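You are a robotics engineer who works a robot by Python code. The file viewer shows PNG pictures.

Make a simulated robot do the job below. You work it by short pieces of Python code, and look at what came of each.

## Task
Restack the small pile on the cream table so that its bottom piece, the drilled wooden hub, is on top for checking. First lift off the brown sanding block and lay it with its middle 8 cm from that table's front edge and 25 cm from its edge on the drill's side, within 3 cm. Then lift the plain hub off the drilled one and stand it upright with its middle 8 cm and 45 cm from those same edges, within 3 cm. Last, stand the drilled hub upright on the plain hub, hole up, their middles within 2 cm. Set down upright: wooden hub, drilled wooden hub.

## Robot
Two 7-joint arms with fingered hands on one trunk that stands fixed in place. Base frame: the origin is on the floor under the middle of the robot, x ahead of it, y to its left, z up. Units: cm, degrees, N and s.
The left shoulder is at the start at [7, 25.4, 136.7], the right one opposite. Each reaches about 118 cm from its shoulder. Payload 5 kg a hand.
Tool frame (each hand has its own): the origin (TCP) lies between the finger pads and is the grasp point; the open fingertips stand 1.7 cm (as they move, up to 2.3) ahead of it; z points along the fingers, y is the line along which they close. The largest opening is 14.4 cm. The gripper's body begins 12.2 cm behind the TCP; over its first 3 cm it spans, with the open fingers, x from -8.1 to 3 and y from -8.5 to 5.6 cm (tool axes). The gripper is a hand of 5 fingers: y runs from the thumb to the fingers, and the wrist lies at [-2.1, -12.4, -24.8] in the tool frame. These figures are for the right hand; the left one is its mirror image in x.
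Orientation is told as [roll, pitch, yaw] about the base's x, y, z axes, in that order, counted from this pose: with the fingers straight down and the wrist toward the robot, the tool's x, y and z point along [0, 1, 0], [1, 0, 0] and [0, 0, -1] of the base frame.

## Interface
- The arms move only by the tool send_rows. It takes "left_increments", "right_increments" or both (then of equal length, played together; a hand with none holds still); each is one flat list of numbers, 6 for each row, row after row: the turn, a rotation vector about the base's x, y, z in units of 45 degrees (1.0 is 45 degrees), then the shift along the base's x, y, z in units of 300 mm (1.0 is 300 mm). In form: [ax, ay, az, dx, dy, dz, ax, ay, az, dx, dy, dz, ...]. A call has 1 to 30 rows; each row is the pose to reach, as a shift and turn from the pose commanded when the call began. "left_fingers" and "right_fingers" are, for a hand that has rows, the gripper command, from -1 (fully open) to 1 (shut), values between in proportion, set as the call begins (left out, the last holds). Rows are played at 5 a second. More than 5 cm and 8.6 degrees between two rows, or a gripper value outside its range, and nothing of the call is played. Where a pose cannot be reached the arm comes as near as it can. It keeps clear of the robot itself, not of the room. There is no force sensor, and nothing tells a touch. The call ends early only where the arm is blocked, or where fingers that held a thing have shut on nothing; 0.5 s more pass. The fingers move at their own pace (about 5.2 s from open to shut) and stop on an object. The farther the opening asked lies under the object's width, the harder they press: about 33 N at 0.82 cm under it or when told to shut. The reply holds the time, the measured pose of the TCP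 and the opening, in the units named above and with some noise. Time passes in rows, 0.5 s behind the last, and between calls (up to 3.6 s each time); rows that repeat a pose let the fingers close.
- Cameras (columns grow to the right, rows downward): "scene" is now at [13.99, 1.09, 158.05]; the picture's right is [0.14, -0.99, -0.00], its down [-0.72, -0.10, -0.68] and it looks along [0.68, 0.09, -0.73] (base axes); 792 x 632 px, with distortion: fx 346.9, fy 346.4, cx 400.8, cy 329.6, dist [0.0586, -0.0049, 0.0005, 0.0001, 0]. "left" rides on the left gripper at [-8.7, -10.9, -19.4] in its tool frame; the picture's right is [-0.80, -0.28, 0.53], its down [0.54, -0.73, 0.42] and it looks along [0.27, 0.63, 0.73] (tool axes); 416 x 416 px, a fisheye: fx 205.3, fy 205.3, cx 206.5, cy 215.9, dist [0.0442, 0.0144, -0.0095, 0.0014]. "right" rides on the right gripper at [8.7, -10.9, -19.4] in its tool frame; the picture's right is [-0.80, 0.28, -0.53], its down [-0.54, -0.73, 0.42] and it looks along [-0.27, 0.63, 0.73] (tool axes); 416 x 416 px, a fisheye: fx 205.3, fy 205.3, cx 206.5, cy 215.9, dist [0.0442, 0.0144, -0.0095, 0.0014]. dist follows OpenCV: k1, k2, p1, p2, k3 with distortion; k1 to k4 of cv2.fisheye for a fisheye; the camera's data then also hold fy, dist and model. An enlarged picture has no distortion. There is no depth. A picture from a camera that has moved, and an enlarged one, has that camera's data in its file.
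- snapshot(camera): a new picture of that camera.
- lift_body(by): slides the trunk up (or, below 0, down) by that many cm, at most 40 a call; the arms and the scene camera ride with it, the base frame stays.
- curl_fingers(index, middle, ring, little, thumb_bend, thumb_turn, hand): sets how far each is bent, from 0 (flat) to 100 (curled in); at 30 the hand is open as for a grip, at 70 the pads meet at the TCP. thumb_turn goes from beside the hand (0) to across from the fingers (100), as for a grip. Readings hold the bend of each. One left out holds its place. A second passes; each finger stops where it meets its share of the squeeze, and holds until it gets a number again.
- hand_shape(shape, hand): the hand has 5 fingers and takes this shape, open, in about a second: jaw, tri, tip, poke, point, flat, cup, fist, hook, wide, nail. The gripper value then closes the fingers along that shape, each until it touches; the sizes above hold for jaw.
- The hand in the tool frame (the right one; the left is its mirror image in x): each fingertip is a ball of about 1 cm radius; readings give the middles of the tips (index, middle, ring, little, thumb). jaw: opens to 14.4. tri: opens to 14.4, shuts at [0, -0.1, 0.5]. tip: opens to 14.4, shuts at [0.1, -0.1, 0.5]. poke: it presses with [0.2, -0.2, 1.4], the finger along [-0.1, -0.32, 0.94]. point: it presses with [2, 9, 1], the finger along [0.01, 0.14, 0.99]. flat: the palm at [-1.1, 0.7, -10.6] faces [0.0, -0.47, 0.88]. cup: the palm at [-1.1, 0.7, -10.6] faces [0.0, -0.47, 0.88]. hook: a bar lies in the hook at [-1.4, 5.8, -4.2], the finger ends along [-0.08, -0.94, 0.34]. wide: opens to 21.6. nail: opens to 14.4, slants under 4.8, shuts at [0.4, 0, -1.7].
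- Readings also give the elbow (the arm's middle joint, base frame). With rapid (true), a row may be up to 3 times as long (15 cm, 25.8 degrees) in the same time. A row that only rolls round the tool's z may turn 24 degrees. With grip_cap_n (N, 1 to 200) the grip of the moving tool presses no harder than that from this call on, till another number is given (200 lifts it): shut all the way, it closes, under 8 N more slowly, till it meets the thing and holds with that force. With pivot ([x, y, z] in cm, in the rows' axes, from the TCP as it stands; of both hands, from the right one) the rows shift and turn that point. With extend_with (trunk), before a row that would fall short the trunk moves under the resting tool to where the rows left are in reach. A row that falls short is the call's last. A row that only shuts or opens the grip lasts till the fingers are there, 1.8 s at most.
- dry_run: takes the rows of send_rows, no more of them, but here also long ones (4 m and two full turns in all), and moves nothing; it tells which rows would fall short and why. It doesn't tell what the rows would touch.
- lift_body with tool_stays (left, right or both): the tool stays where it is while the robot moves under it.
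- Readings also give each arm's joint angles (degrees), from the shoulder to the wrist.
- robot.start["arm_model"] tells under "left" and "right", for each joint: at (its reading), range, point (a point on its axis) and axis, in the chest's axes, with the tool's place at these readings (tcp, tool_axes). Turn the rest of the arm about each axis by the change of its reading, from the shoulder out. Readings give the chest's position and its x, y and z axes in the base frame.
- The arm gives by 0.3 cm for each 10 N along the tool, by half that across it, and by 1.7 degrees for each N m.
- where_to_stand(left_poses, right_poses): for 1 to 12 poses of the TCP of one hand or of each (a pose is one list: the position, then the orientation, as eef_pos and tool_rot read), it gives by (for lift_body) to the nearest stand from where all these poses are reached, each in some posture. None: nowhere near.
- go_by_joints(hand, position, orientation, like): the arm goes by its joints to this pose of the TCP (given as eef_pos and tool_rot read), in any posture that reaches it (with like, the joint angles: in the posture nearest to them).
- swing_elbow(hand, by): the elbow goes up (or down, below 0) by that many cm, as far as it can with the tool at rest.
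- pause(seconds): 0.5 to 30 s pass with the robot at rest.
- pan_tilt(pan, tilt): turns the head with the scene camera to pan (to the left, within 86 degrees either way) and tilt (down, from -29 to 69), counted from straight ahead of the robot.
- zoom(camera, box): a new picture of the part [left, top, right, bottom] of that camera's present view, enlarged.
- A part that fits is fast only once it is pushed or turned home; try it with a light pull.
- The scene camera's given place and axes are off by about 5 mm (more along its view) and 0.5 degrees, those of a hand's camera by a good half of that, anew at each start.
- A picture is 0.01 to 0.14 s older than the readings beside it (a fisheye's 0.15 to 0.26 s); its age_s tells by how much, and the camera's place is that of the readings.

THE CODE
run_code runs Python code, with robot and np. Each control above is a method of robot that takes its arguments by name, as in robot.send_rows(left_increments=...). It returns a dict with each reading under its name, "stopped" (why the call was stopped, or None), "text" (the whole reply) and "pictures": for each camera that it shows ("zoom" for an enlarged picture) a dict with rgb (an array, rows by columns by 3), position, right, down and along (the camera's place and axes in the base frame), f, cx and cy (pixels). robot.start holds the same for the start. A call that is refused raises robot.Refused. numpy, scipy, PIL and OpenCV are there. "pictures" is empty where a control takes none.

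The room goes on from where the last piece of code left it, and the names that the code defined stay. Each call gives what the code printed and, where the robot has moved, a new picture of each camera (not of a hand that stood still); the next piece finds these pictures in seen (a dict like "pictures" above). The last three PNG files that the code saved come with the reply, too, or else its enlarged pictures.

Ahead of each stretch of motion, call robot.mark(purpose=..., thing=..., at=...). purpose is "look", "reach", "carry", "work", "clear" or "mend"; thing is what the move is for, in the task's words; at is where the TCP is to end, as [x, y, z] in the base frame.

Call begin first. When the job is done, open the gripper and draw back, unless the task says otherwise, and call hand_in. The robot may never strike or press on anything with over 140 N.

Request:
begin()

```text
The code runs in /workdir/runs/start0.
time: 0.0
left_eef_pos: [75.73, 34.82, 118.94]
left_tool_rot: [0.0, 0.1, 0.0]
left_grip_width: 14.37
left_shape: jaw
left_bend: [30.0, 30.0, 30.0, 30.0, 30.0, 97.0]
left_fingertips: [[-0.84, 8.12, 0.49], [1.71, 8.2, 0.58], [3.93, 8.3, 0.0], [6.14, 7.98, -2.73], [0.03, -8.35, 0.34]]
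left_joint angles: [49.1, 43.1, -22.0, 110.4, 45.2, -101.2, 30.2]
left_elbow: [35.58, 56.48, 116.39]
right_eef_pos: [68.14, -36.19, 119.16]
right_tool_rot: [0.0, 0.1, 0.1]
right_grip_width: 14.4
right_shape: jaw
right_bend: [30.0, 30.0, 30.0, 30.0, 30.0, 97.0]
right_fingertips: [[0.96, 8.12, 0.49], [-1.59, 8.2, 0.61], [-3.93, 8.39, -0.03], [-6.06, 8.01, -2.55], [0.0, -8.25, 0.27]]
right_joint angles: [57.4, 64.5, -40.1, 121.3, -119.5, 88.2, -135.1]
right_elbow: [27.16, -66.67, 126.88]
trunk travel left (down, up): [-46.5, 47.5]
chest position: [0.77, 0.01, 136.76]
chest axes: [[1.0, 0.0004, -0.0053], [-0.0004, 1.0, 0.0003], [0.0053, -0.0003, 1.0]]
head pan, tilt: [7.9, 46.7]
at 0 s; pictures: scene, right, left
```

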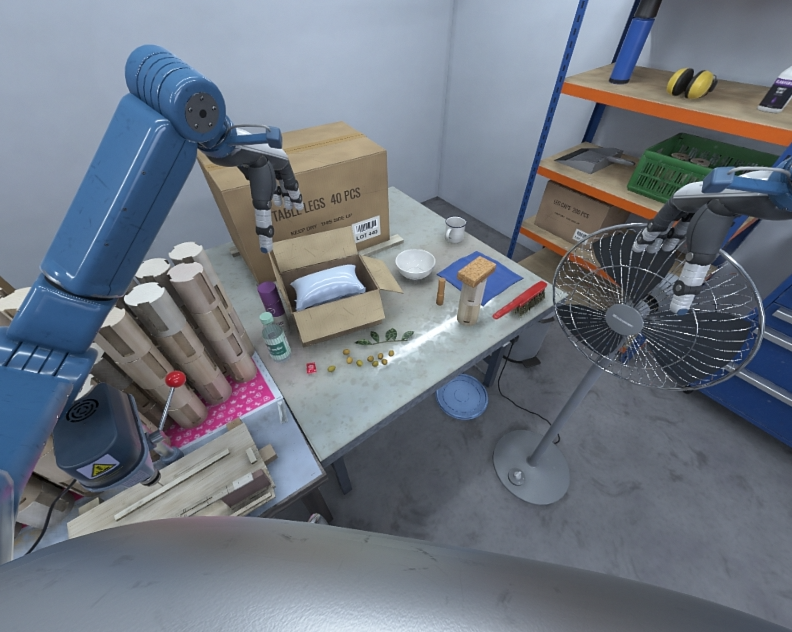

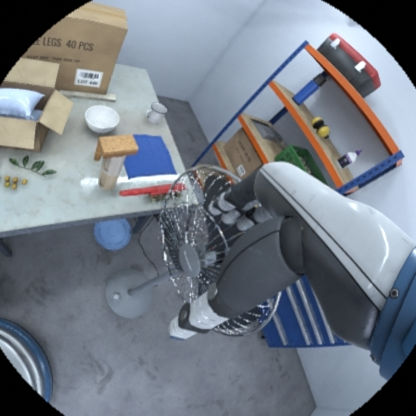

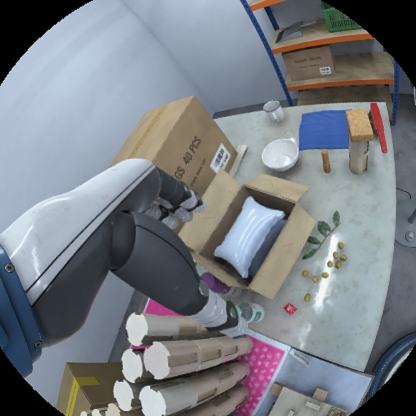

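```python
import numpy as np, cv2
from PIL import Image
print(robot.start.keys())
for k,v in robot.start['pictures'].items():
    print(k,{a:b for a,b in v.items() if a!='rgb'})
print(robot.start['arm_model'])
z1=robot.zoom(camera='scene',box=[420,230,552,336])
print(z1['text'])
z2=robot.zoom(camera='scene',box=[240,280,490,480])
z3=robot.zoom(camera='scene',box=[380,170,630,370])
```

```text
dict_keys(['stopped', 'text', 'time', 'left_eef_pos', 'left_tool_rot', 'left_grip_width', 'left_shape', 'left_bend', 'left_fingertips', 'left_joint angles', 'left_elbow', 'right_eef_pos', 'right_tool_rot', 'right_grip_width', 'right_shape', 'right_bend', 'right_fingertips', 'right_joint angles', 'right_elbow', 'trunk travel left (down, up)', 'chest position', 'chest axes', 'head pan, tilt', 'pictures', 'arm_model'])
scene {'position': array([ 13.99,   1.09, 158.05]), 'right': array([ 0.1377, -0.9905, -0.001 ]), 'down': array([-0.7245, -0.1   , -0.682 ]), 'along': array([ 0.6754,  0.0947, -0.7313]), 'f': 346.9, 'cx': 400.8, 'cy': 329.6, 'fy': 346.4, 'dist': array([ 0.0586, -0.0049,  0.0005,  0.0001,  0.    ]), 'model': 'radial', 'age_s': 0.032}
right {'position': array([ 57.22, -27.58, 138.44]), 'right': array([ 0.2858, -0.796 ,  0.5336]), 'down': array([-0.7259, -0.5433, -0.4217]), 'along': array([ 0.6255, -0.2669, -0.7331]), 'f': 205.3, 'cx': 206.5, 'cy': 215.9, 'fy': 205.3, 'dist': array([ 0.0442,  0.0144, -0.0095,  0.0014]), 'model': 'fisheye', 'age_s': 0.204}
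left {'position': array([ 64.82,  26.15, 138.25]), 'right': array([-0.2841, -0.7961, -0.5344]), 'down': array([-0.7268,  0.5423, -0.4214]), 'along': array([ 0.6252,  0.2687, -0.7327]), 'f': 205.3, 'cx': 206.5, 'cy': 215.9, 'fy': 205.3, 'dist': array([ 0.0442,  0.0144, -0.0095,  0.0014]), 'model': 'fisheye', 'age_s': 0.236}
{'left': {'at': [49.12, 43.09, -21.95, 110.36, 45.24, -101.18, 30.23], 'range': [[-66.0, 170.0], [-23.0, 147.0], [-147.0, 147.0], [2.0, 144.0], [-164.0, 164.0], [-115.0, 115.0], [-172.0, 172.0]], 'point': [[6.28, 17.21, 0.07], [6.28, 25.42, 0.07], [14.06, 35.01, -6.6], [35.04, 56.42, -20.28], [45.5, 51.52, -11.92], [61.79, 37.02, 7.76], [65.14, 37.03, 3.4]], 'axis': [[0.0, -1.0, 0.0003], [0.6505, 0.0002, 0.7595], [-0.5546, -0.683, 0.4752], [0.2381, -0.6775, -0.6959], [-0.5545, 0.4934, -0.6701], [-0.3985, -0.8644, -0.3067], [-0.6092, -0.0005, 0.793]], 'slides': [False, False, False, False, False, False, False], 'tcp': [74.45, 34.9, -16.94], 'tool_axes': [[-0.0009, 1.0, -0.0001], [1.0, 0.0009, 0.0093], [0.0093, -0.0001, -1.0]]}, 'right': {'at': [57.39, 64.5, -40.1, 121.34, -119.48, 88.22, -135.09], 'range': [[-66.0, 170.0], [-23.0, 147.0], [-147.0, 147.0], [2.0, 144.0], [-164.0, 164.0], [-115.0, 115.0], [-172.0, 172.0]], 'point': [[6.28, -17.12, 0.08], [6.28, -25.33, 0.09], [11.38, -38.0, -3.14], [26.47, -66.6, -9.49], [37.22, -59.04, -3.95], [54.25, -38.28, 7.98], [57.6, -38.28, 3.62]], 'axis': [[0.0, -1.0, 0.0003], [-0.5345, -0.0003, -0.8452], [0.3638, -0.9027, -0.2298], [-0.2392, -0.329, 0.9136], [0.5797, 0.7064, 0.4061], [-0.5604, 0.7074, -0.4306], [0.6092, -0.0001, -0.793]], 'slides': [False, False, False, False, False, False, False], 'tcp': [66.91, -36.16, -16.73], 'tool_axes': [[-0.0008, 1.0, -0.0007], [1.0, 0.0008, 0.0093], [0.0093, -0.0007, -1.0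]]}}
5.98 times; it has an f, cx and cy of its own
at 0 s; pictures: 002_zoom.png, 003_zoom.png, 004_zoom.png
```

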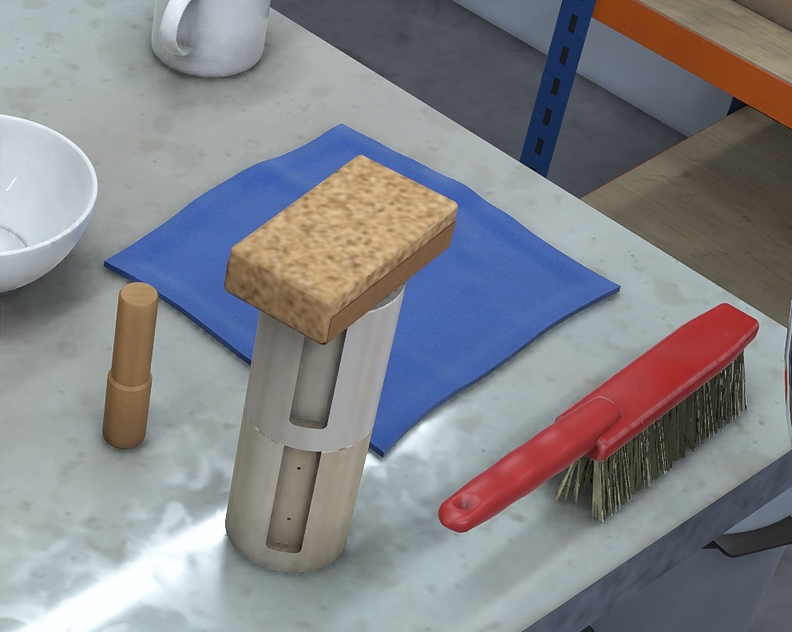

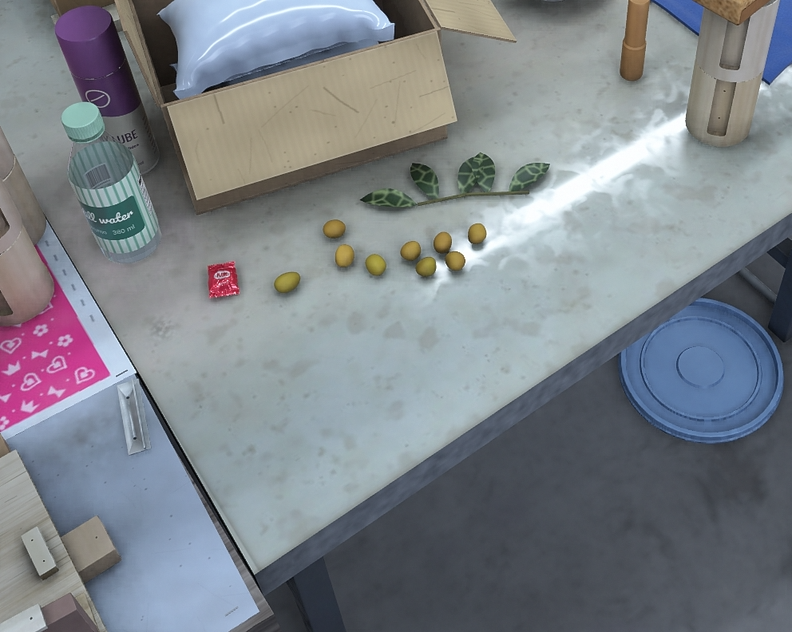

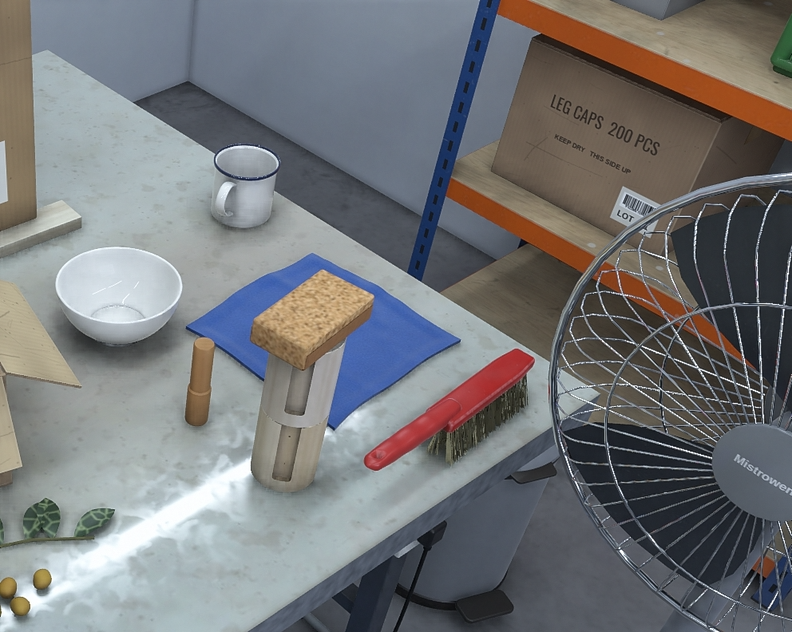

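```python
Z1=z1['pictures']['zoom'];Z2=z2['pictures']['zoom'];Z3=z3['pictures']['zoom']
def info(v): print({a:b for a,b in v.items() if a!='rgb'})
info(Z1)
ZR=robot.zoom(camera='right',box=[70,110,170,210])['pictures']['zoom']
ZL=robot.zoom(camera='left',box=[310,90,410,190])['pictures']['zoom']
ZL2=robot.zoom(camera='left',box=[250,230,410,390])['pictures']['zoom']
info(ZR);info(ZL);info(ZL2)
def ray(c,u,v):
    m=c.get('model'); fx=c['f'];fy=c.get('fy',fx)
    K=np.array([[fx,0,c['cx']],[0,fy,c['cy']],[0,0,1.]])
    p=np.array([[[u,v]]],float)
    if c.get('dist') is None: x,y=(u-c['cx'])/fx,(v-c['cy'])/fy
    elif m=='fisheye': x,y=cv2.fisheye.undistortPoints(p,K,np.array(c['dist'],float))[0,0]
    else: x,y=cv2.undistortPoints(p,K,np.array(c['dist'],float))[0,0]
    d=x*np.array(c['right'])+y*np.array(c['down'])+np.array(c['along'])
    return np.array(c['position'],float),d/np.linalg.norm(d)
def proj(c,P):
    P=np.atleast_2d(np.array(P,float))-c['position']
    Q=np.stack([P@c['right'],P@c['down'],P@c['along']],1)
    fx=c['f'];fy=c.get('fy',fx)
    K=np.array([[fx,0,c['cx']],[0,fy,c['cy']],[0,0,1.]])
    if c.get('dist') is None: return np.stack([Q[:,0]/Q[:,2]*fx+c['cx'],Q[:,1]/Q[:,2]*fy+c['cy']],1)
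    if c.get('model')=='fisheye': return cv2.fisheye.projectPoints(Q[:,None],np.zeros(3),np.zeros(3),K,np.array(c['dist'],float))[0][:,0]
    return cv2.projectPoints(Q,np.zeros(3),np.zeros(3),K,np.array(c['dist'],float))[0][:,0]
def tri(*obs):
    A=np.zeros((3,3));b=np.zeros(3);rs=[]
    for c,u,v in obs:
        o,d=ray(c,u,v);M=np.eye(3)-np.outer(d,d);A+=M;b+=M@o;rs.append((o,M))
    P=np.linalg.solve(A,b)
    return P.round(2),[round(float(np.linalg.norm(M@(P-o))),2) for o,M in rs]
def onz(c,u,v,z):
    o,d=ray(c,u,v);return o+d*(z-o[2])/d[2]
```

```text
{'position': array([ 13.99,   1.09, 158.05]), 'right': array([ 0.1377, -0.9905, -0.001 ]), 'down': array([-0.7245, -0.1   , -0.682 ]), 'along': array([ 0.6754,  0.0947, -0.7313]), 'f': 2074.9, 'cx': -108.4, 'cy': 594.0, 'age_s': 0.032}
{'position': array([ 57.22, -27.58, 138.44]), 'right': array([ 0.2858, -0.796 ,  0.5336]), 'down': array([-0.7259, -0.5433, -0.4217]), 'along': array([ 0.6255, -0.2669, -0.7331]), 'f': 632.4, 'cx': 529.3, 'cy': 422.5, 'age_s': 0.204}
{'position': array([ 64.82,  26.15, 138.25]), 'right': array([-0.2841, -0.7961, -0.5344]), 'down': array([-0.7268,  0.5423, -0.4214]), 'along': array([ 0.6252,  0.2687, -0.7327]), 'f': 371.5, 'cx': -203.4, 'cy': 424.7, 'age_s': 0.236}
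{'position': array([ 64.82,  26.15, 138.25]), 'right': array([-0.2841, -0.7961, -0.5344]), 'down': array([-0.7268,  0.5423, -0.4214]), 'along': array([ 0.6252,  0.2687, -0.7327]), 'f': 200.5, 'cx': -14.2, 'cy': -14.2, 'age_s': 0.236}
at 0 s; pictures: 005_zoom.png, 006_zoom.png, 007_zoom.png
```

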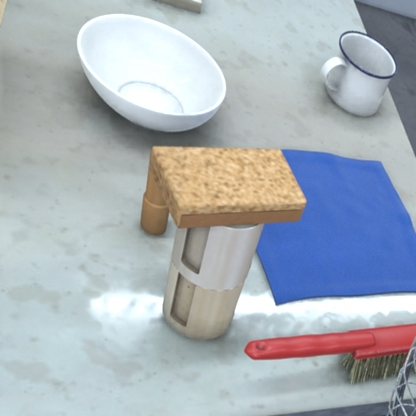

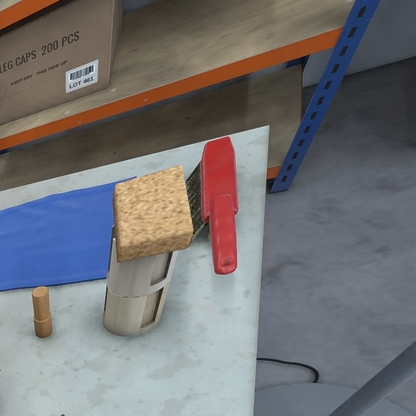

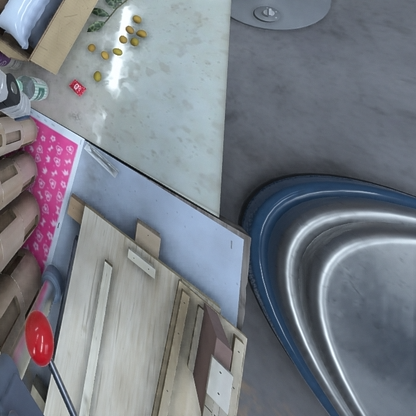

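```python
print('FL',tri((Z2,254,573),(ZL2,220,216)))
print('FR',tri((Z3,598,394),(ZL,269,126)))
print('cloth near',tri((Z1,383,456),(ZR,276,303)))
print('candy',tri((Z2,224,279),(ZL2,78,88)))
print('peg top',tri((Z1,138,293),(ZL,40,291)))
print('brush hole',tri((Z1,469,504),(ZL,226,262),(ZR,263,346)))
for a,b,c in zip([(232,251),(330,308),(458,203),(361,155)],[(153,147),(180,213),(307,204),(280,150)],[(119,251),(192,233),(183,166),(115,183)]):
    print(tri((Z1,*a),(ZR,*b),(ZL,*c)))
def big(c,box,name,s=4):
    im=Image.fromarray(c['rgb']).crop(box);im=im.resize((im.width*s,im.height*s),Image.BICUBIC);im.save(name)
ZRb=robot.zoom(camera='right',box=[82,126,152,196])['pictures']['zoom']
ZLb=robot.zoom(camera='left',box=[325,105,395,175])['pictures']['zoom']
big(ZRb,(0,0,416,416),'a.png',2);big(ZLb,(0,0,416,416),'b.png',2);big(Z1,(200,140,480,600),'c.png',2)
```

```text
FL (array([45.78, 25.05, 73.92]), [0.28, 0.28])
FR (array([115.91, -44.77,  74.22]), [0.44, 0.44])
cloth near (array([106.34, -15.6 ,  73.58]), [0.62, 0.62])
candy (array([71.31, 35.57, 75.7 ]), [0.03, 0.03])
peg top (array([105.02,   0.35,  85.37]), [0.41, 0.41])
brush hole (array([ 95.85, -18.58,  80.03]), [0.68, 0.34, 0.49])
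(array([97.36, -4.3 , 93.86]), [0.89, 0.48, 0.55])
(array([93.65, -9.26, 93.81]), [0.92, 0.78, 0.22])
(array([102.24, -15.62,  94.27]), [0.98, 0.7, 0.38])
(array([106.05, -10.8 ,  94.23]), [0.81, 0.69, 0.15])
at 0 s; pictures: a.png, b.png, c.png
```

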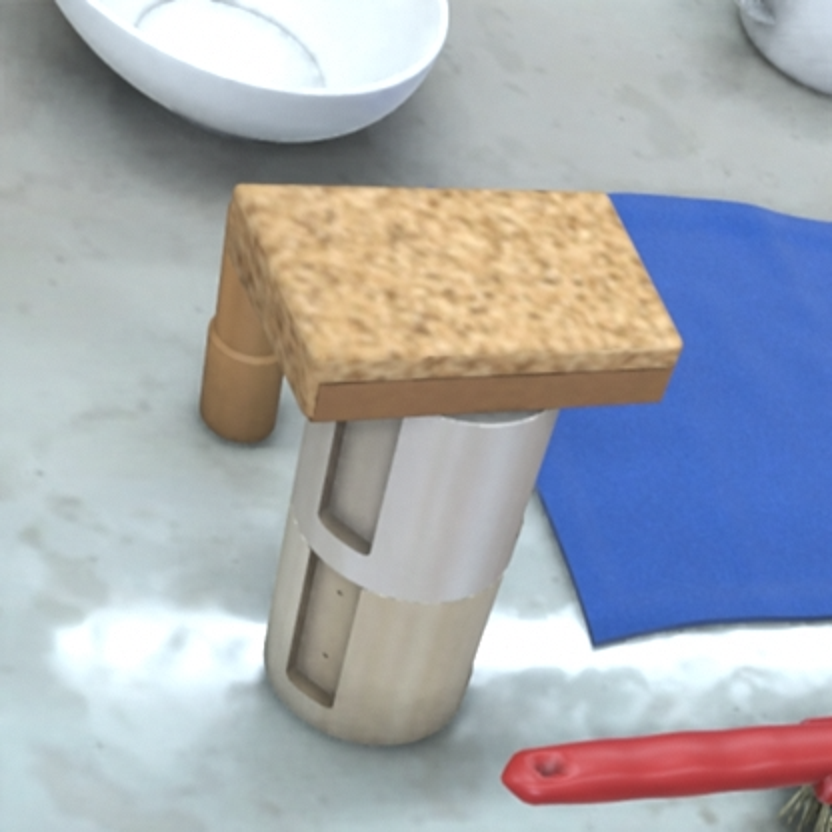

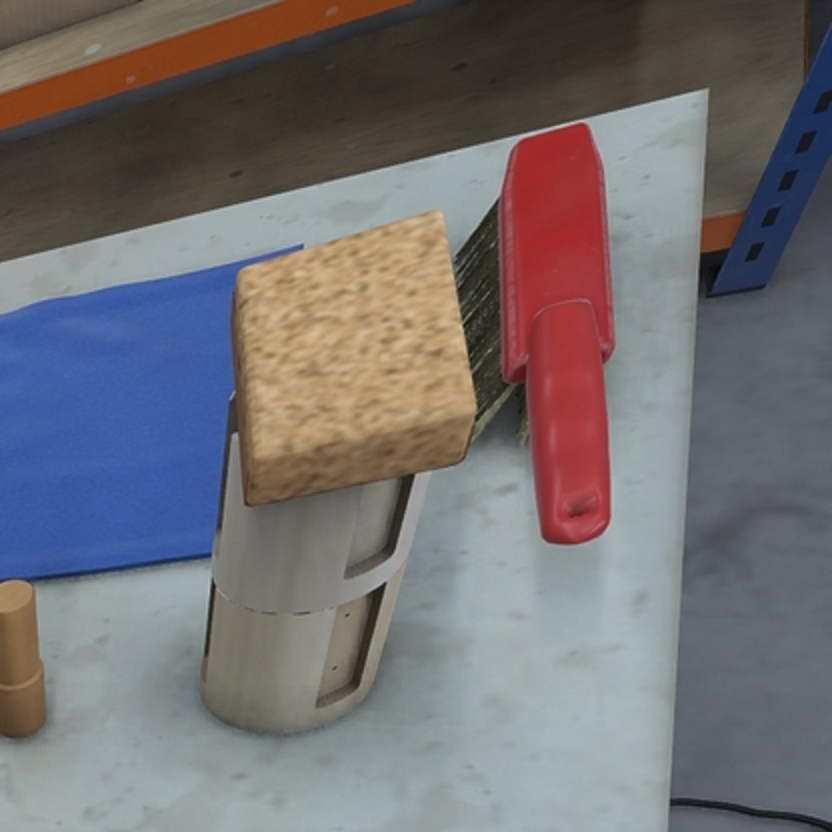

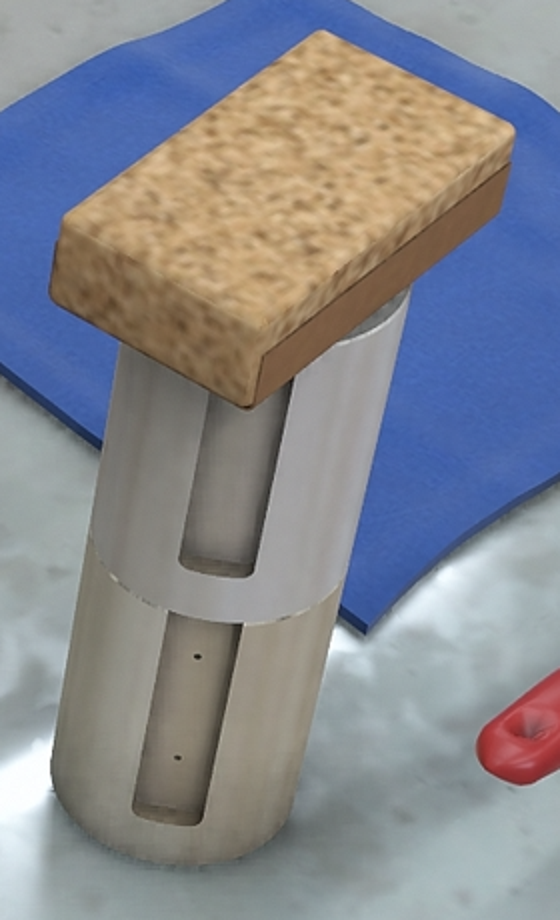

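```python
SO=robot.zoom(camera='scene',box=[295,300,427,406])['pictures']['zoom']
LO=robot.zoom(camera='left',box=[270,205,380,315])['pictures']['zoom']
RO=robot.zoom(camera='right',box=[0,130,80,210])['pictures']['zoom']
big(SO,(0,0,792,632),'a.png',1);big(LO,(0,0,416,416),'b.png',2);big(RO,(0,0,416,416),'c.png',2)
```

```text
at 0 s; pictures: a.png, b.png, c.png
```

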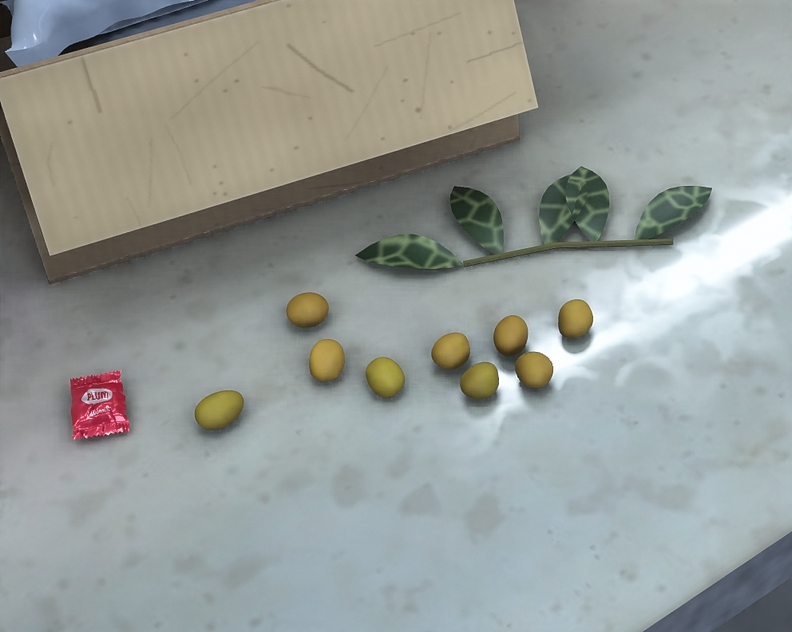

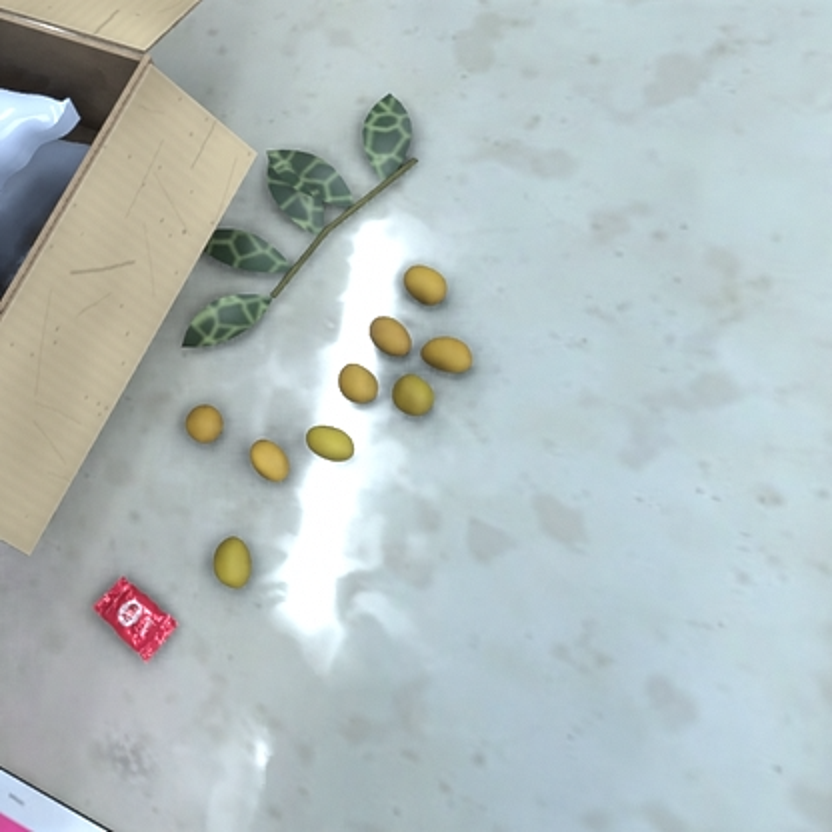

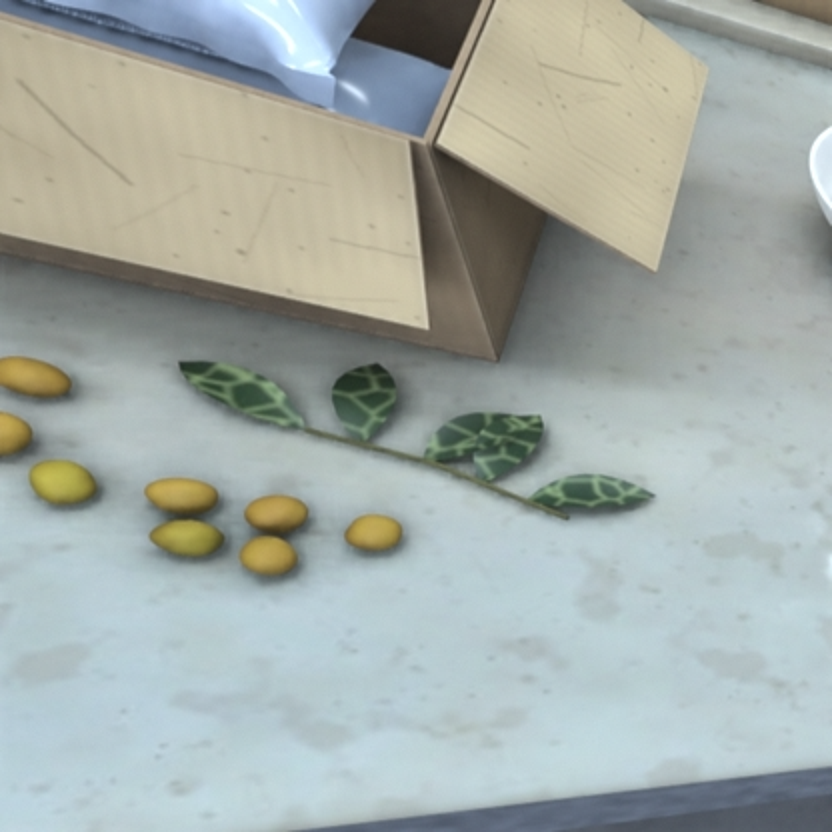

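```python
SB=robot.zoom(camera='scene',box=[340,180,472,286])['pictures']['zoom']
LB=robot.zoom(camera='left',box=[200,90,305,195])['pictures']['zoom']
RB=robot.zoom(camera='right',box=[65,45,170,150])['pictures']['zoom']
big(SB,(0,0,792,632),'a.png',1);big(LB,(0,0,416,416),'b.png',2);big(RB,(0,0,416,416),'c.png',2)
```

```text
at 0 s; pictures: a.png, b.png, c.png
```

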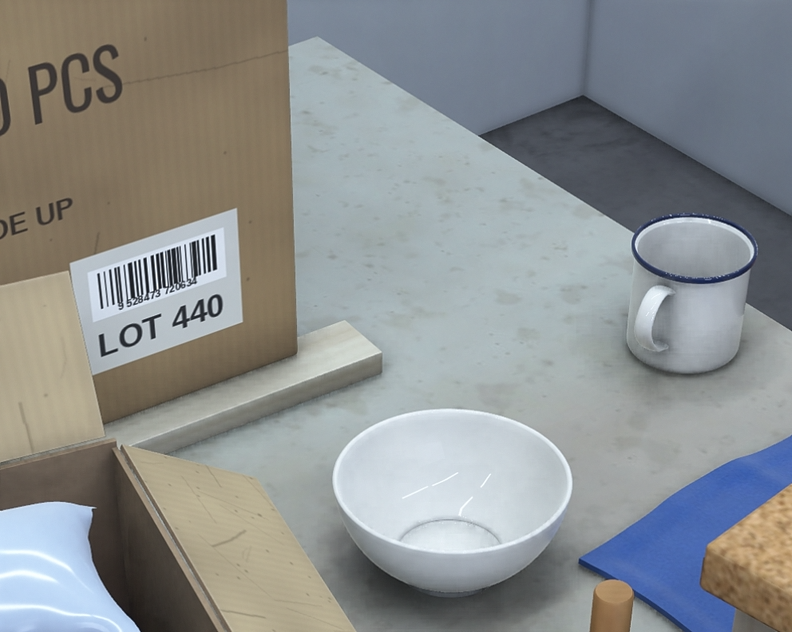

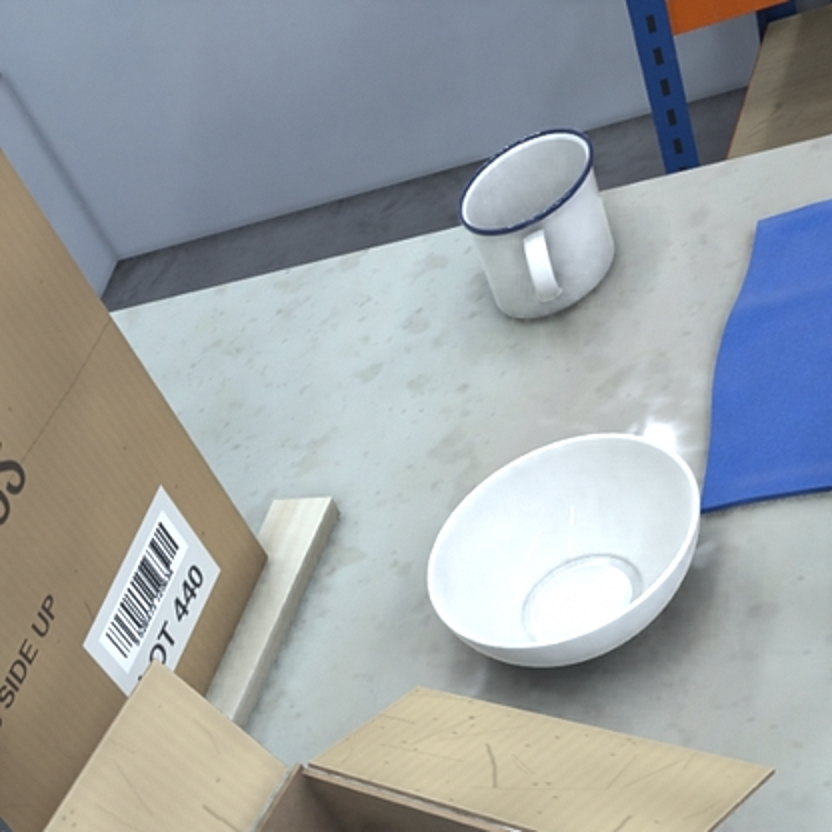

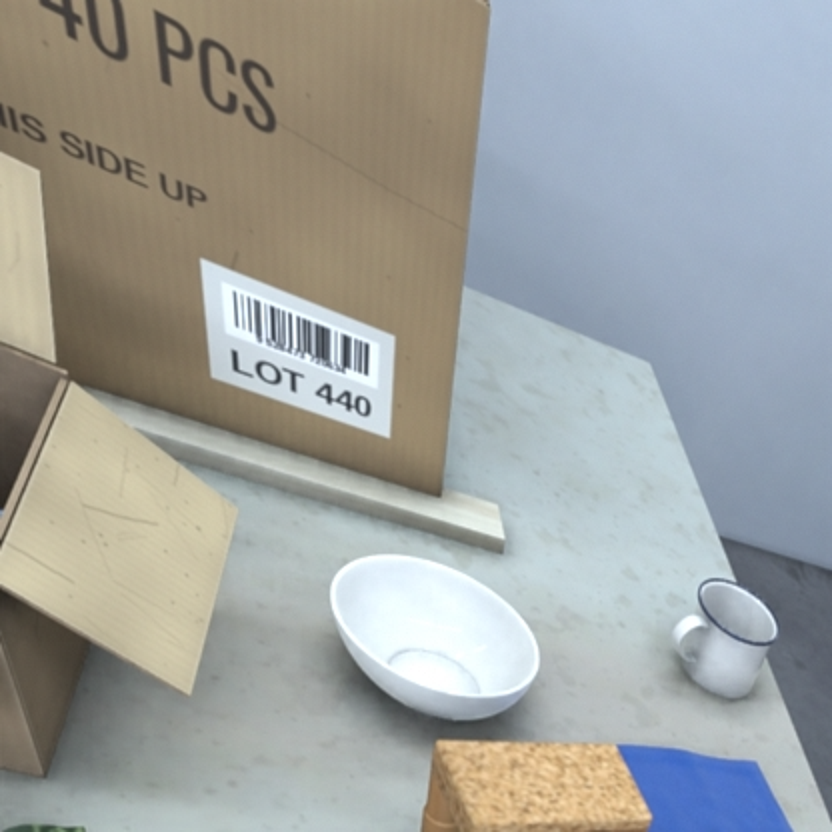

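```python
from scipy.optimize import least_squares
from scipy.spatial.transform import Rotation as Rot
def h(U,V): return (U/2-.25,V/2-.25)
pts={
'o1':[('s',SO,575.5,317.5),('l',LO,*h(425,285)),('r',RO,*h(374,532))],
'o2':[('s',SO,534,370),('l',LO,*h(447,354)),('r',RO,*h(268,555))],
'o3':[('s',SO,385,377),('l',LO,*h(330,443)),('r',RO,*h(62,481))],
'o4':[('s',SO,219,410),('l',LO,*h(232,562))],
'o5':[('s',SO,450.5,350.5),('l',LO,*h(358,383)),('r',RO,*h(181,495))],
'stem':[('s',SO,673,241.5),('l',LO,*h(416,160)),('r',RO,*h(568,517))],
'leaf1':[('s',SO,355,256),('l',LO,*h(181,347)),('r',RO,*h(178,362))],
'leaf2':[('s',SO,712,187),('l',LO,*h(390,93)),('r',RO,*h(655,495))],
'flap':[('s',SO,538,107),('l',LO,*h(257,154)),('r',RO,*h(429,329))],
'flapL':[('s',SO,50,254),('l',LO,*h(29,555))],
'flap2':[('s',Z2,517,42),('l',LB,*h(774,770)),('r',RO,*h(657,270))],
'lab1':[('s',SB,237,208),('l',LB,*h(161,486)),('r',RB,*h(395,336))],
'lab2':[('s',SB,243,321),('l',LB,*h(220,570)),('r',RB,*h(390,438))],
'lab3':[('s',SB,69,263),('l',LB,*h(83,644)),('r',RB,*h(200,258))],
'batten':[('s',SB,382,352),('l',LB,*h(331,497)),('r',RB,*h(504,539))],
'BR':[('s',SB,318,37),('r',RB,*h(650,362))],
'room':[('s',SB,584,96),('l',LB,*h(119,260))],
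'cloth1':[('s',SB,579,561),('l',LB,*h(702,510))],
'cloth2':[('s',Z1,341,124),('l',LB,*h(757,220)),('r',RB,*h(756,761))],
'cloth3':[('s',Z1,383,455),('r',ZRb,*h(594,643))],
'FL':[('s',Z2,254,573),('l',ZL2,220,216)],
'FR':[('s',Z3,599,394),('l',ZLb,*h(708,89))],
'h1':[('s',Z1,298.3,468),('l',ZLb,*h(345,615)),('r',ZRb,*h(339,593))],
'h2':[('s',Z1,288.6,518.5),('l',ZLb,*h(333,668)),('r',ZRb,*h(325,656))],
}
names=list(pts)
def corr(c,p):
    c=dict(c);R=Rot.from_rotvec(np.radians(p[3:])).as_matrix()
    c['position']=c['position']+p[:3]
    for k in('right','down','along'):c[k]=R@c[k]
    return c
P0=np.array([tri(*[(c,u,v) for _,c,u,v in pts[n]])[0] for n in names])
idx={'s':0,'l':1,'r':2}
def res(x):
    C=x[:18].reshape(3,6);zt=x[18];P=x[19:].reshape(-1,3);r=[]
    for n,p in zip(names,P):
        for k,c,u,v in pts[n]:
            o,d=ray(corr(c,C[idx[k]]),u,v);e=(p-o)/np.linalg.norm(p-o)
            r+=list(np.cross(d,e)/(0.002 if c is ZL2 else 0.0007))
        if n in('FL','FR','BR'): r.append((p[2]-zt)/.05)
        if n in('cloth1','cloth2','cloth3'): r.append((p[2]-zt-.25)/.15)
        if n=='room': r.append(p[2]/.3)
    r+=list(C[0,:3]/.45)+list(C[0,3:]/.4)+list(C[1:,:3].ravel()/.22)+list(C[1:,3:].ravel()/.25)
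    return np.array(r)
s=least_squares(res,np.r_[np.zeros(18),74.5,P0.ravel()])
C=s.x[:18].reshape(3,6);print(C.round(2),s.x[18],s.cost)
cov=np.linalg.inv(s.jac.T@s.jac);sd=np.sqrt(np.diag(cov));print(sd[:19].round(2))
PP=dict(zip(names,s.x[19:].reshape(-1,3)))
for i,n in enumerate(names): print(n,PP[n].round(2),sd[19+3*i:22+3*i].round(2),tri(*[(corr(c,C[idx[k]]),u,v) for k,c,u,v in pts[n]])[1])
```

```text
[[-0.17 -0.1  -0.26 -0.15  0.59  0.02]
 [ 0.01  0.01 -0.08  0.31 -0.   -0.15]
 [ 0.03  0.01  0.13 -0.01  0.15  0.1 ]] 71.88597922009662 14.72211354285942
[0.27 0.24 0.23 0.15 0.13 0.15 0.17 0.2  0.17 0.14 0.14 0.15 0.17 0.2
 0.17 0.15 0.13 0.15 0.42]
o1 [80.67 13.33 72.35] [0.28 0.23 0.39] [0.04, 0.05, 0.02]
o2 [77.05 14.89 72.37] [0.26 0.23 0.39] [0.01, 0.02, 0.01]
o3 [75.65 22.42 72.23] [0.26 0.25 0.4 ] [0.01, 0.01, 0.02]
o4 [72.44 30.31 72.22] [0.26 0.27 0.42] [0.01, 0.01]
o5 [77.67 19.35 72.38] [0.27 0.24 0.39] [0.03, 0.02, 0.02]
stem [87.15  8.96 71.8 ] [0.3  0.23 0.4 ] [0.01, 0.05, 0.05]
leaf1 [83.95 26.02 71.49] [0.3  0.27 0.41] [0.02, 0.02, 0.03]
leaf2 [91.42  7.3  71.76] [0.32 0.24 0.4 ] [0.02, 0.01, 0.03]
flap [89.22 16.55 79.07] [0.3  0.24 0.36] [0.03, 0.03, 0.01]
flapL [75.82 38.87 79.1 ] [0.26 0.3  0.4 ] [0.02, 0.02]
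flap2 [98.45 11.83 82.12] [0.33 0.23 0.34] [0.09, 0.02, 0.1]
lab1 [138.09  26.87  86.29] [0.58 0.32 0.36] [0.03, 0.05, 0.02]
lab2 [138.2   26.86  77.67] [0.6  0.33 0.41] [0.04, 0.03, 0.01]
lab3 [129.9   36.17  86.37] [0.54 0.34 0.36] [0.06, 0.09, 0.06]
batten [142.22  17.67  73.47] [0.64 0.32 0.43] [0.03, 0.02, 0.03]
BR [193.47  30.22  71.89] [1.13 0.5  0.42] [0.1, 0.1]
room [3.2888e+02 1.0170e+01 1.0000e-02] [1.67 0.81 0.3 ] [0.12, 0.12]
cloth1 [122.17   1.98  72.17] [0.5  0.27 0.43] [0.04, 0.04]
cloth2 [140.03 -13.38  72.2 ] [0.62 0.3  0.42] [0.03, 0.02, 0.01]
cloth3 [106.5  -15.68  72.1 ] [0.42 0.26 0.43] [0.01, 0.01]
FL [45.17 25.36 71.88] [0.23 0.27 0.42] [0.14, 0.14]
FR [116.9  -46.15  71.89] [0.48 0.39 0.42] [0.0, 0.0]
h1 [97.05 -9.7  79.23] [0.33 0.23 0.36] [0.02, 0.04, 0.05]
h2 [97.06 -9.72 75.29] [0.34 0.23 0.38] [0.03, 0.02, 0.05]
at 0 s; pictures: none, as the robot has not moved
```

```python
SF=robot.zoom(camera='scene',box=[265,390,397,496])['pictures']['zoom']
LF=robot.zoom(camera='left',box=[340,340,390,390])['pictures']['zoom']
SH=robot.zoom(camera='scene',box=[500,160,792,400])['pictures']['zoom']
big(SF,(0,0,792,632),'a.png',1);big(LF,(0,0,416,416),'b.png',2);big(SH,(0,0,792,632),'c.png',1)
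S0=robot.start['pictures']['scene'];R0=robot.start['pictures']['right'];L0=robot.start['pictures']['left']
cs=lambda c:corr(c,C[0]);cl=lambda c:corr(c,C[1]);cr=lambda c:corr(c,C[2])
print('fan hub',tri((cs(S0),624,318),(cr(R0),190,260)))
print('fan base',tri((cs(S0),516,475),(cr(R0),116,296)))
```

```text
fan hub (array([ 77.09, -41.86,  99.58]), [0.04, 0.04])
fan base (array([ 76.59, -40.6 ,   2.54]), [0.07, 0.07])
at 0 s; pictures: a.png, b.png, c.png
```

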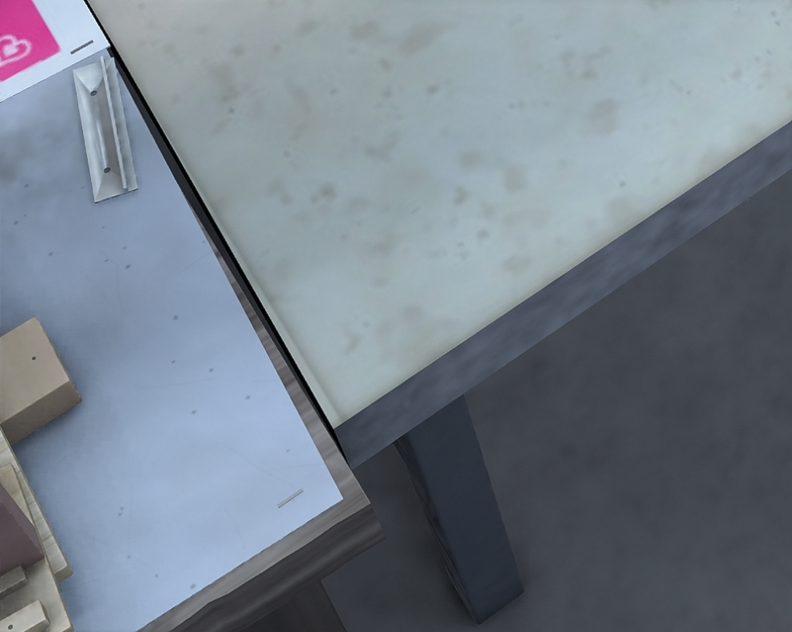

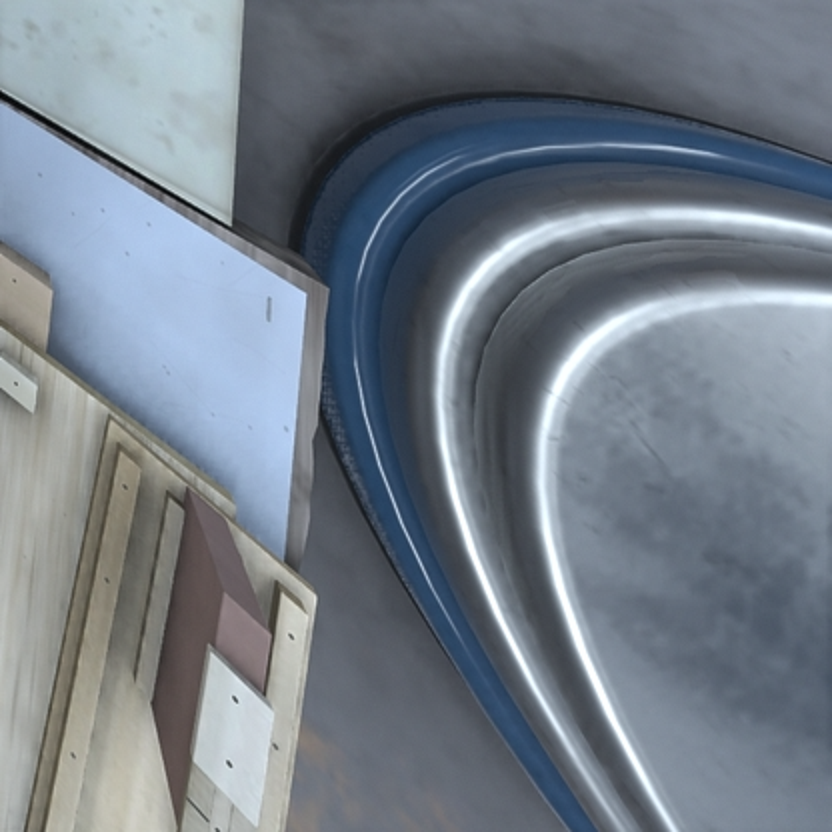

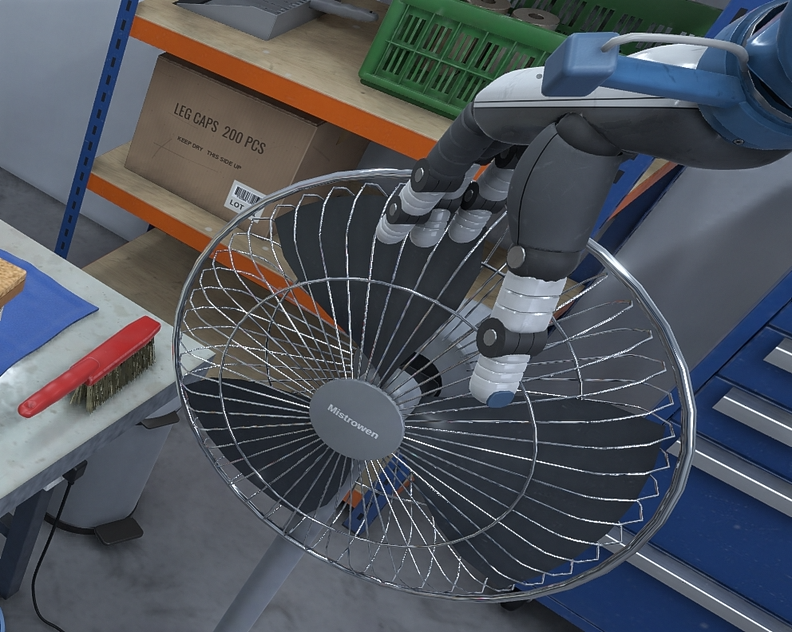

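```python
RF=robot.zoom(camera='right',box=[130,150,320,340])['pictures']['zoom']
SD=robot.zoom(camera='scene',box=[0,230,330,560])['pictures']['zoom']
big(RF,(0,0,416,416),'a.png',2);big(SD,(0,0,SD['rgb'].shape[1],SD['rgb'].shape[0]),'b.png',1);big(L0,(0,0,416,416),'c.png',2)
print('drill knob',tri((cs(S0),176,379),(cl(ZL2),39,338)))
```

```text
drill knob (array([47.42, 50.65, 99.39]), [0.1, 0.1])
at 0 s; pictures: a.png, b.png, c.png
```

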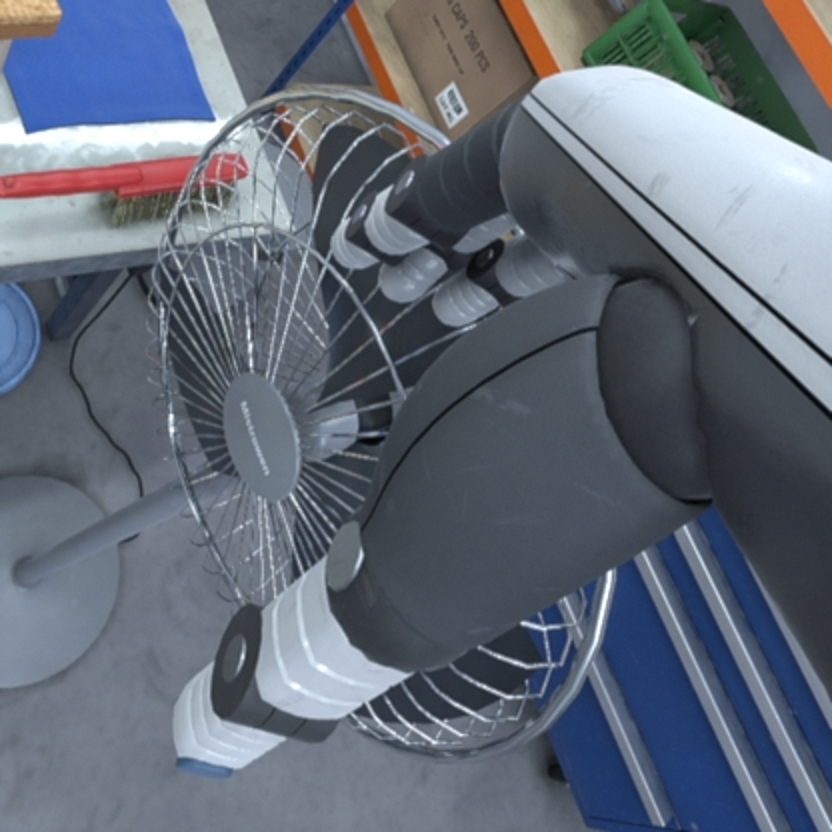

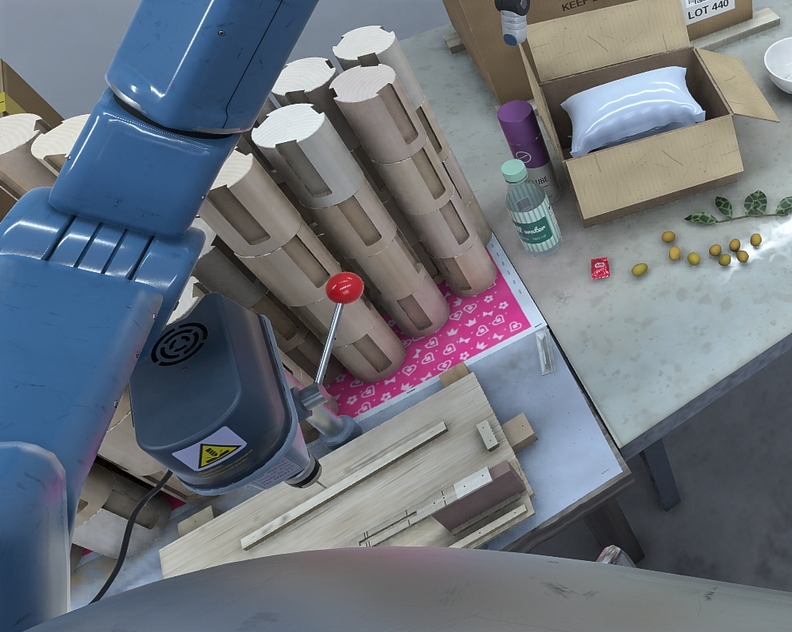

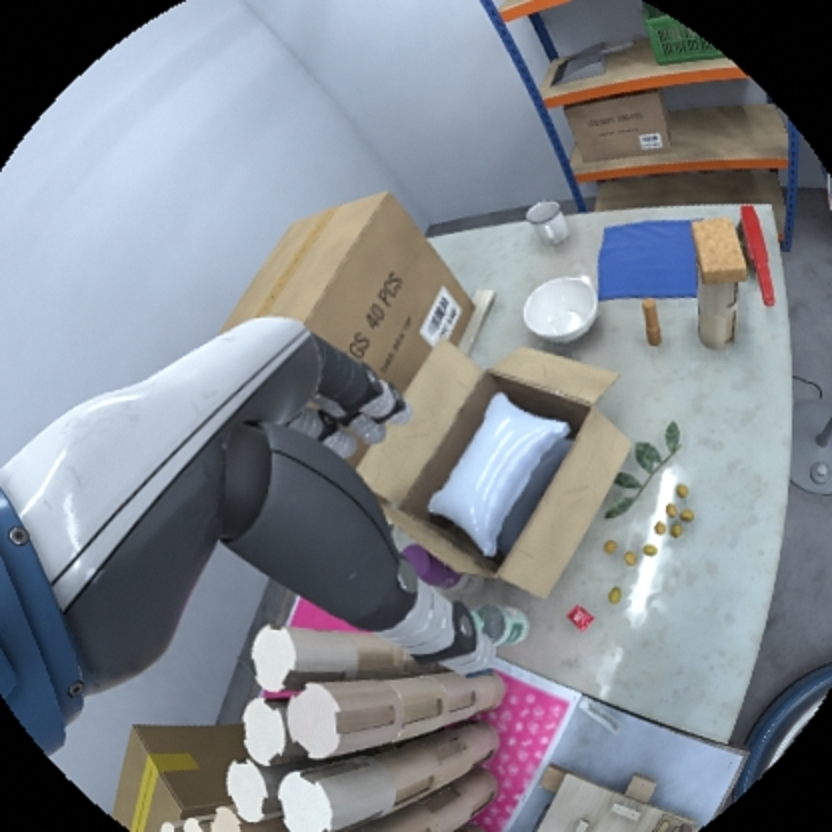

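```python
pts['FL']=[('s',SF,333,429),('l',LF,*h(231,225))]
pts['paper']=[('s',SF,343,498),('l',LF,*h(307,293))]
pts['staple']=[('s',SF,290,497.5),('l',LF,*h(269,309))]
names=list(pts)
P0=np.array([tri(*[(corr(c,C[idx[k]]),u,v) for k,c,u,v in pts[n]])[0] for n in names])
def res(x):
    C=x[:18].reshape(3,6);zt=x[18];P=x[19:].reshape(-1,3);r=[]
    for n,p in zip(names,P):
        for k,c,u,v in pts[n]:
            o,d=ray(corr(c,C[idx[k]]),u,v);e=(p-o)/np.linalg.norm(p-o)
            r+=list(np.cross(d,e)/0.0006)
        if n in('FL','FR','BR'): r.append((p[2]-zt)/.05)
        if n in('cloth1','cloth2','cloth3','stem'): r.append((p[2]-zt-.25)/.15)
        if n=='room': r.append(p[2]/.3)
    r+=list(C[0,:3]/.45)+list(C[0,3:]/.4)+list(C[1:,:3].ravel()/.22)+list(C[1:,3:].ravel()/.25)
    return np.array(r)
s=least_squares(res,np.r_[C.ravel(),71.7,P0.ravel()])
C=s.x[:18].reshape(3,6);ZT=s.x[18];print(C.round(2),ZT,s.cost)
PP=dict(zip(names,s.x[19:].reshape(-1,3)))
for n in names: print(n,PP[n].round(2))
rim=[(cs(SH),u,v) for u,v in[(176,345),(200,262),(280,192),(380,172),(600,245),(660,325),(692,430),(660,530),(560,592),(460,597),(330,560),(220,470)]]+[(cr(RF),*h(u,v)) for u,v in[(440,145),(380,105),(310,90),(240,118),(190,180),(165,290),(180,470),(612,580),(580,680),(520,740),(450,757),(380,740)]]
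def fr(x):
    c=x[:3];n=np.array([np.cos(x[3])*np.cos(x[4]),np.sin(x[3])*np.cos(x[4]),np.sin(x[4])]);r=[]
    for cam,u,v in rim:
        o,d=ray(cam,u,v);p=o+d*((c-o)@n)/(d@n);r.append(np.linalg.norm(p-c)-x[5])
    return r
f=least_squares(fr,[80,-46,99,2.2,0.1,22]);print(f.x,np.degrees(f.x[3:5]),np.abs(f.fun).max())
FAN=f.x
blk=[]
for a,b,c in zip([(231.5,249),(330,305),(458.5,204),(361,154)],[(236,184),(314,362),(682,343),(607,193)],[(241,445),(475,405),(442,209),(238,270)]):
    t=tri((cs(Z1),*a),(cr(ZRb),*h(*b)),(cl(ZLb),*h(*c)));print(t);blk.append(t[0])
blk=np.array(blk);print(blk.mean(0),[np.linalg.norm(blk[i]-blk[i-1]).round(2) for i in range(4)],np.degrees(np.arctan2(*(blk[2]+blk[3]-blk[0]-blk[1])[[1,0]])))
```

```text
[[-0.12 -0.15 -0.21 -0.03  0.69  0.02]
 [ 0.   -0.01 -0.08  0.42  0.09 -0.13]
 [ 0.02  0.05  0.13  0.06  0.27  0.08]] 71.61251262614131 18.87216776085986
o1 [80.55 13.45 72.34]
o2 [76.94 15.   72.37]
o3 [75.53 22.53 72.25]
o4 [72.32 30.42 72.26]
o5 [77.55 19.46 72.39]
stem [87.02  9.07 71.78]
leaf1 [83.83 26.13 71.49]
leaf2 [91.3   7.42 71.7 ]
flap [89.12 16.65 79.04]
flapL [75.71 38.95 79.16]
flap2 [98.35 11.93 82.06]
lab1 [138.03  26.96  86.16]
lab2 [138.14  26.97  77.54]
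lab3 [129.84  36.27  86.27]
batten [142.16  17.79  73.3 ]
BR [193.5   30.35  71.61]
room [ 3.2783e+02  1.0470e+01 -2.0000e-02]
cloth1 [122.14   2.08  71.95]
cloth2 [139.98 -13.28  71.96]
cloth3 [106.49 -15.56  71.85]
FL [45.06 25.55 71.6 ]
FR [116.84 -46.07  71.62]
h1 [96.96 -9.6  79.12]
h2 [96.96 -9.61 75.18]
paper [42.31 24.3  71.74]
staple [42.02 26.45 71.76]
[ 7.99415246e+01 -4.49405555e+01  9.90353795e+01  2.35616681e+00
  2.98324927e-03  2.06035344e+01] [134.99841413   0.17092759] 0.4321206225065062
(array([97.61, -4.28, 93.26]), [0.21, 0.29, 0.47])
(array([93.56, -9.15, 93.36]), [0.06, 0.13, 0.19])
(array([102.25, -15.54,  93.44]), [0.03, 0.02, 0.01])
(array([106.02, -10.73,  93.29]), [0.04, 0.03, 0.02])
[99.86   -9.925  93.3375] [np.float64(10.6), np.float64(6.33), np.float64(10.79), np.float64(6.11)] -36.90205015622496
at 0 s; pictures: none, as the robot has not moved
```

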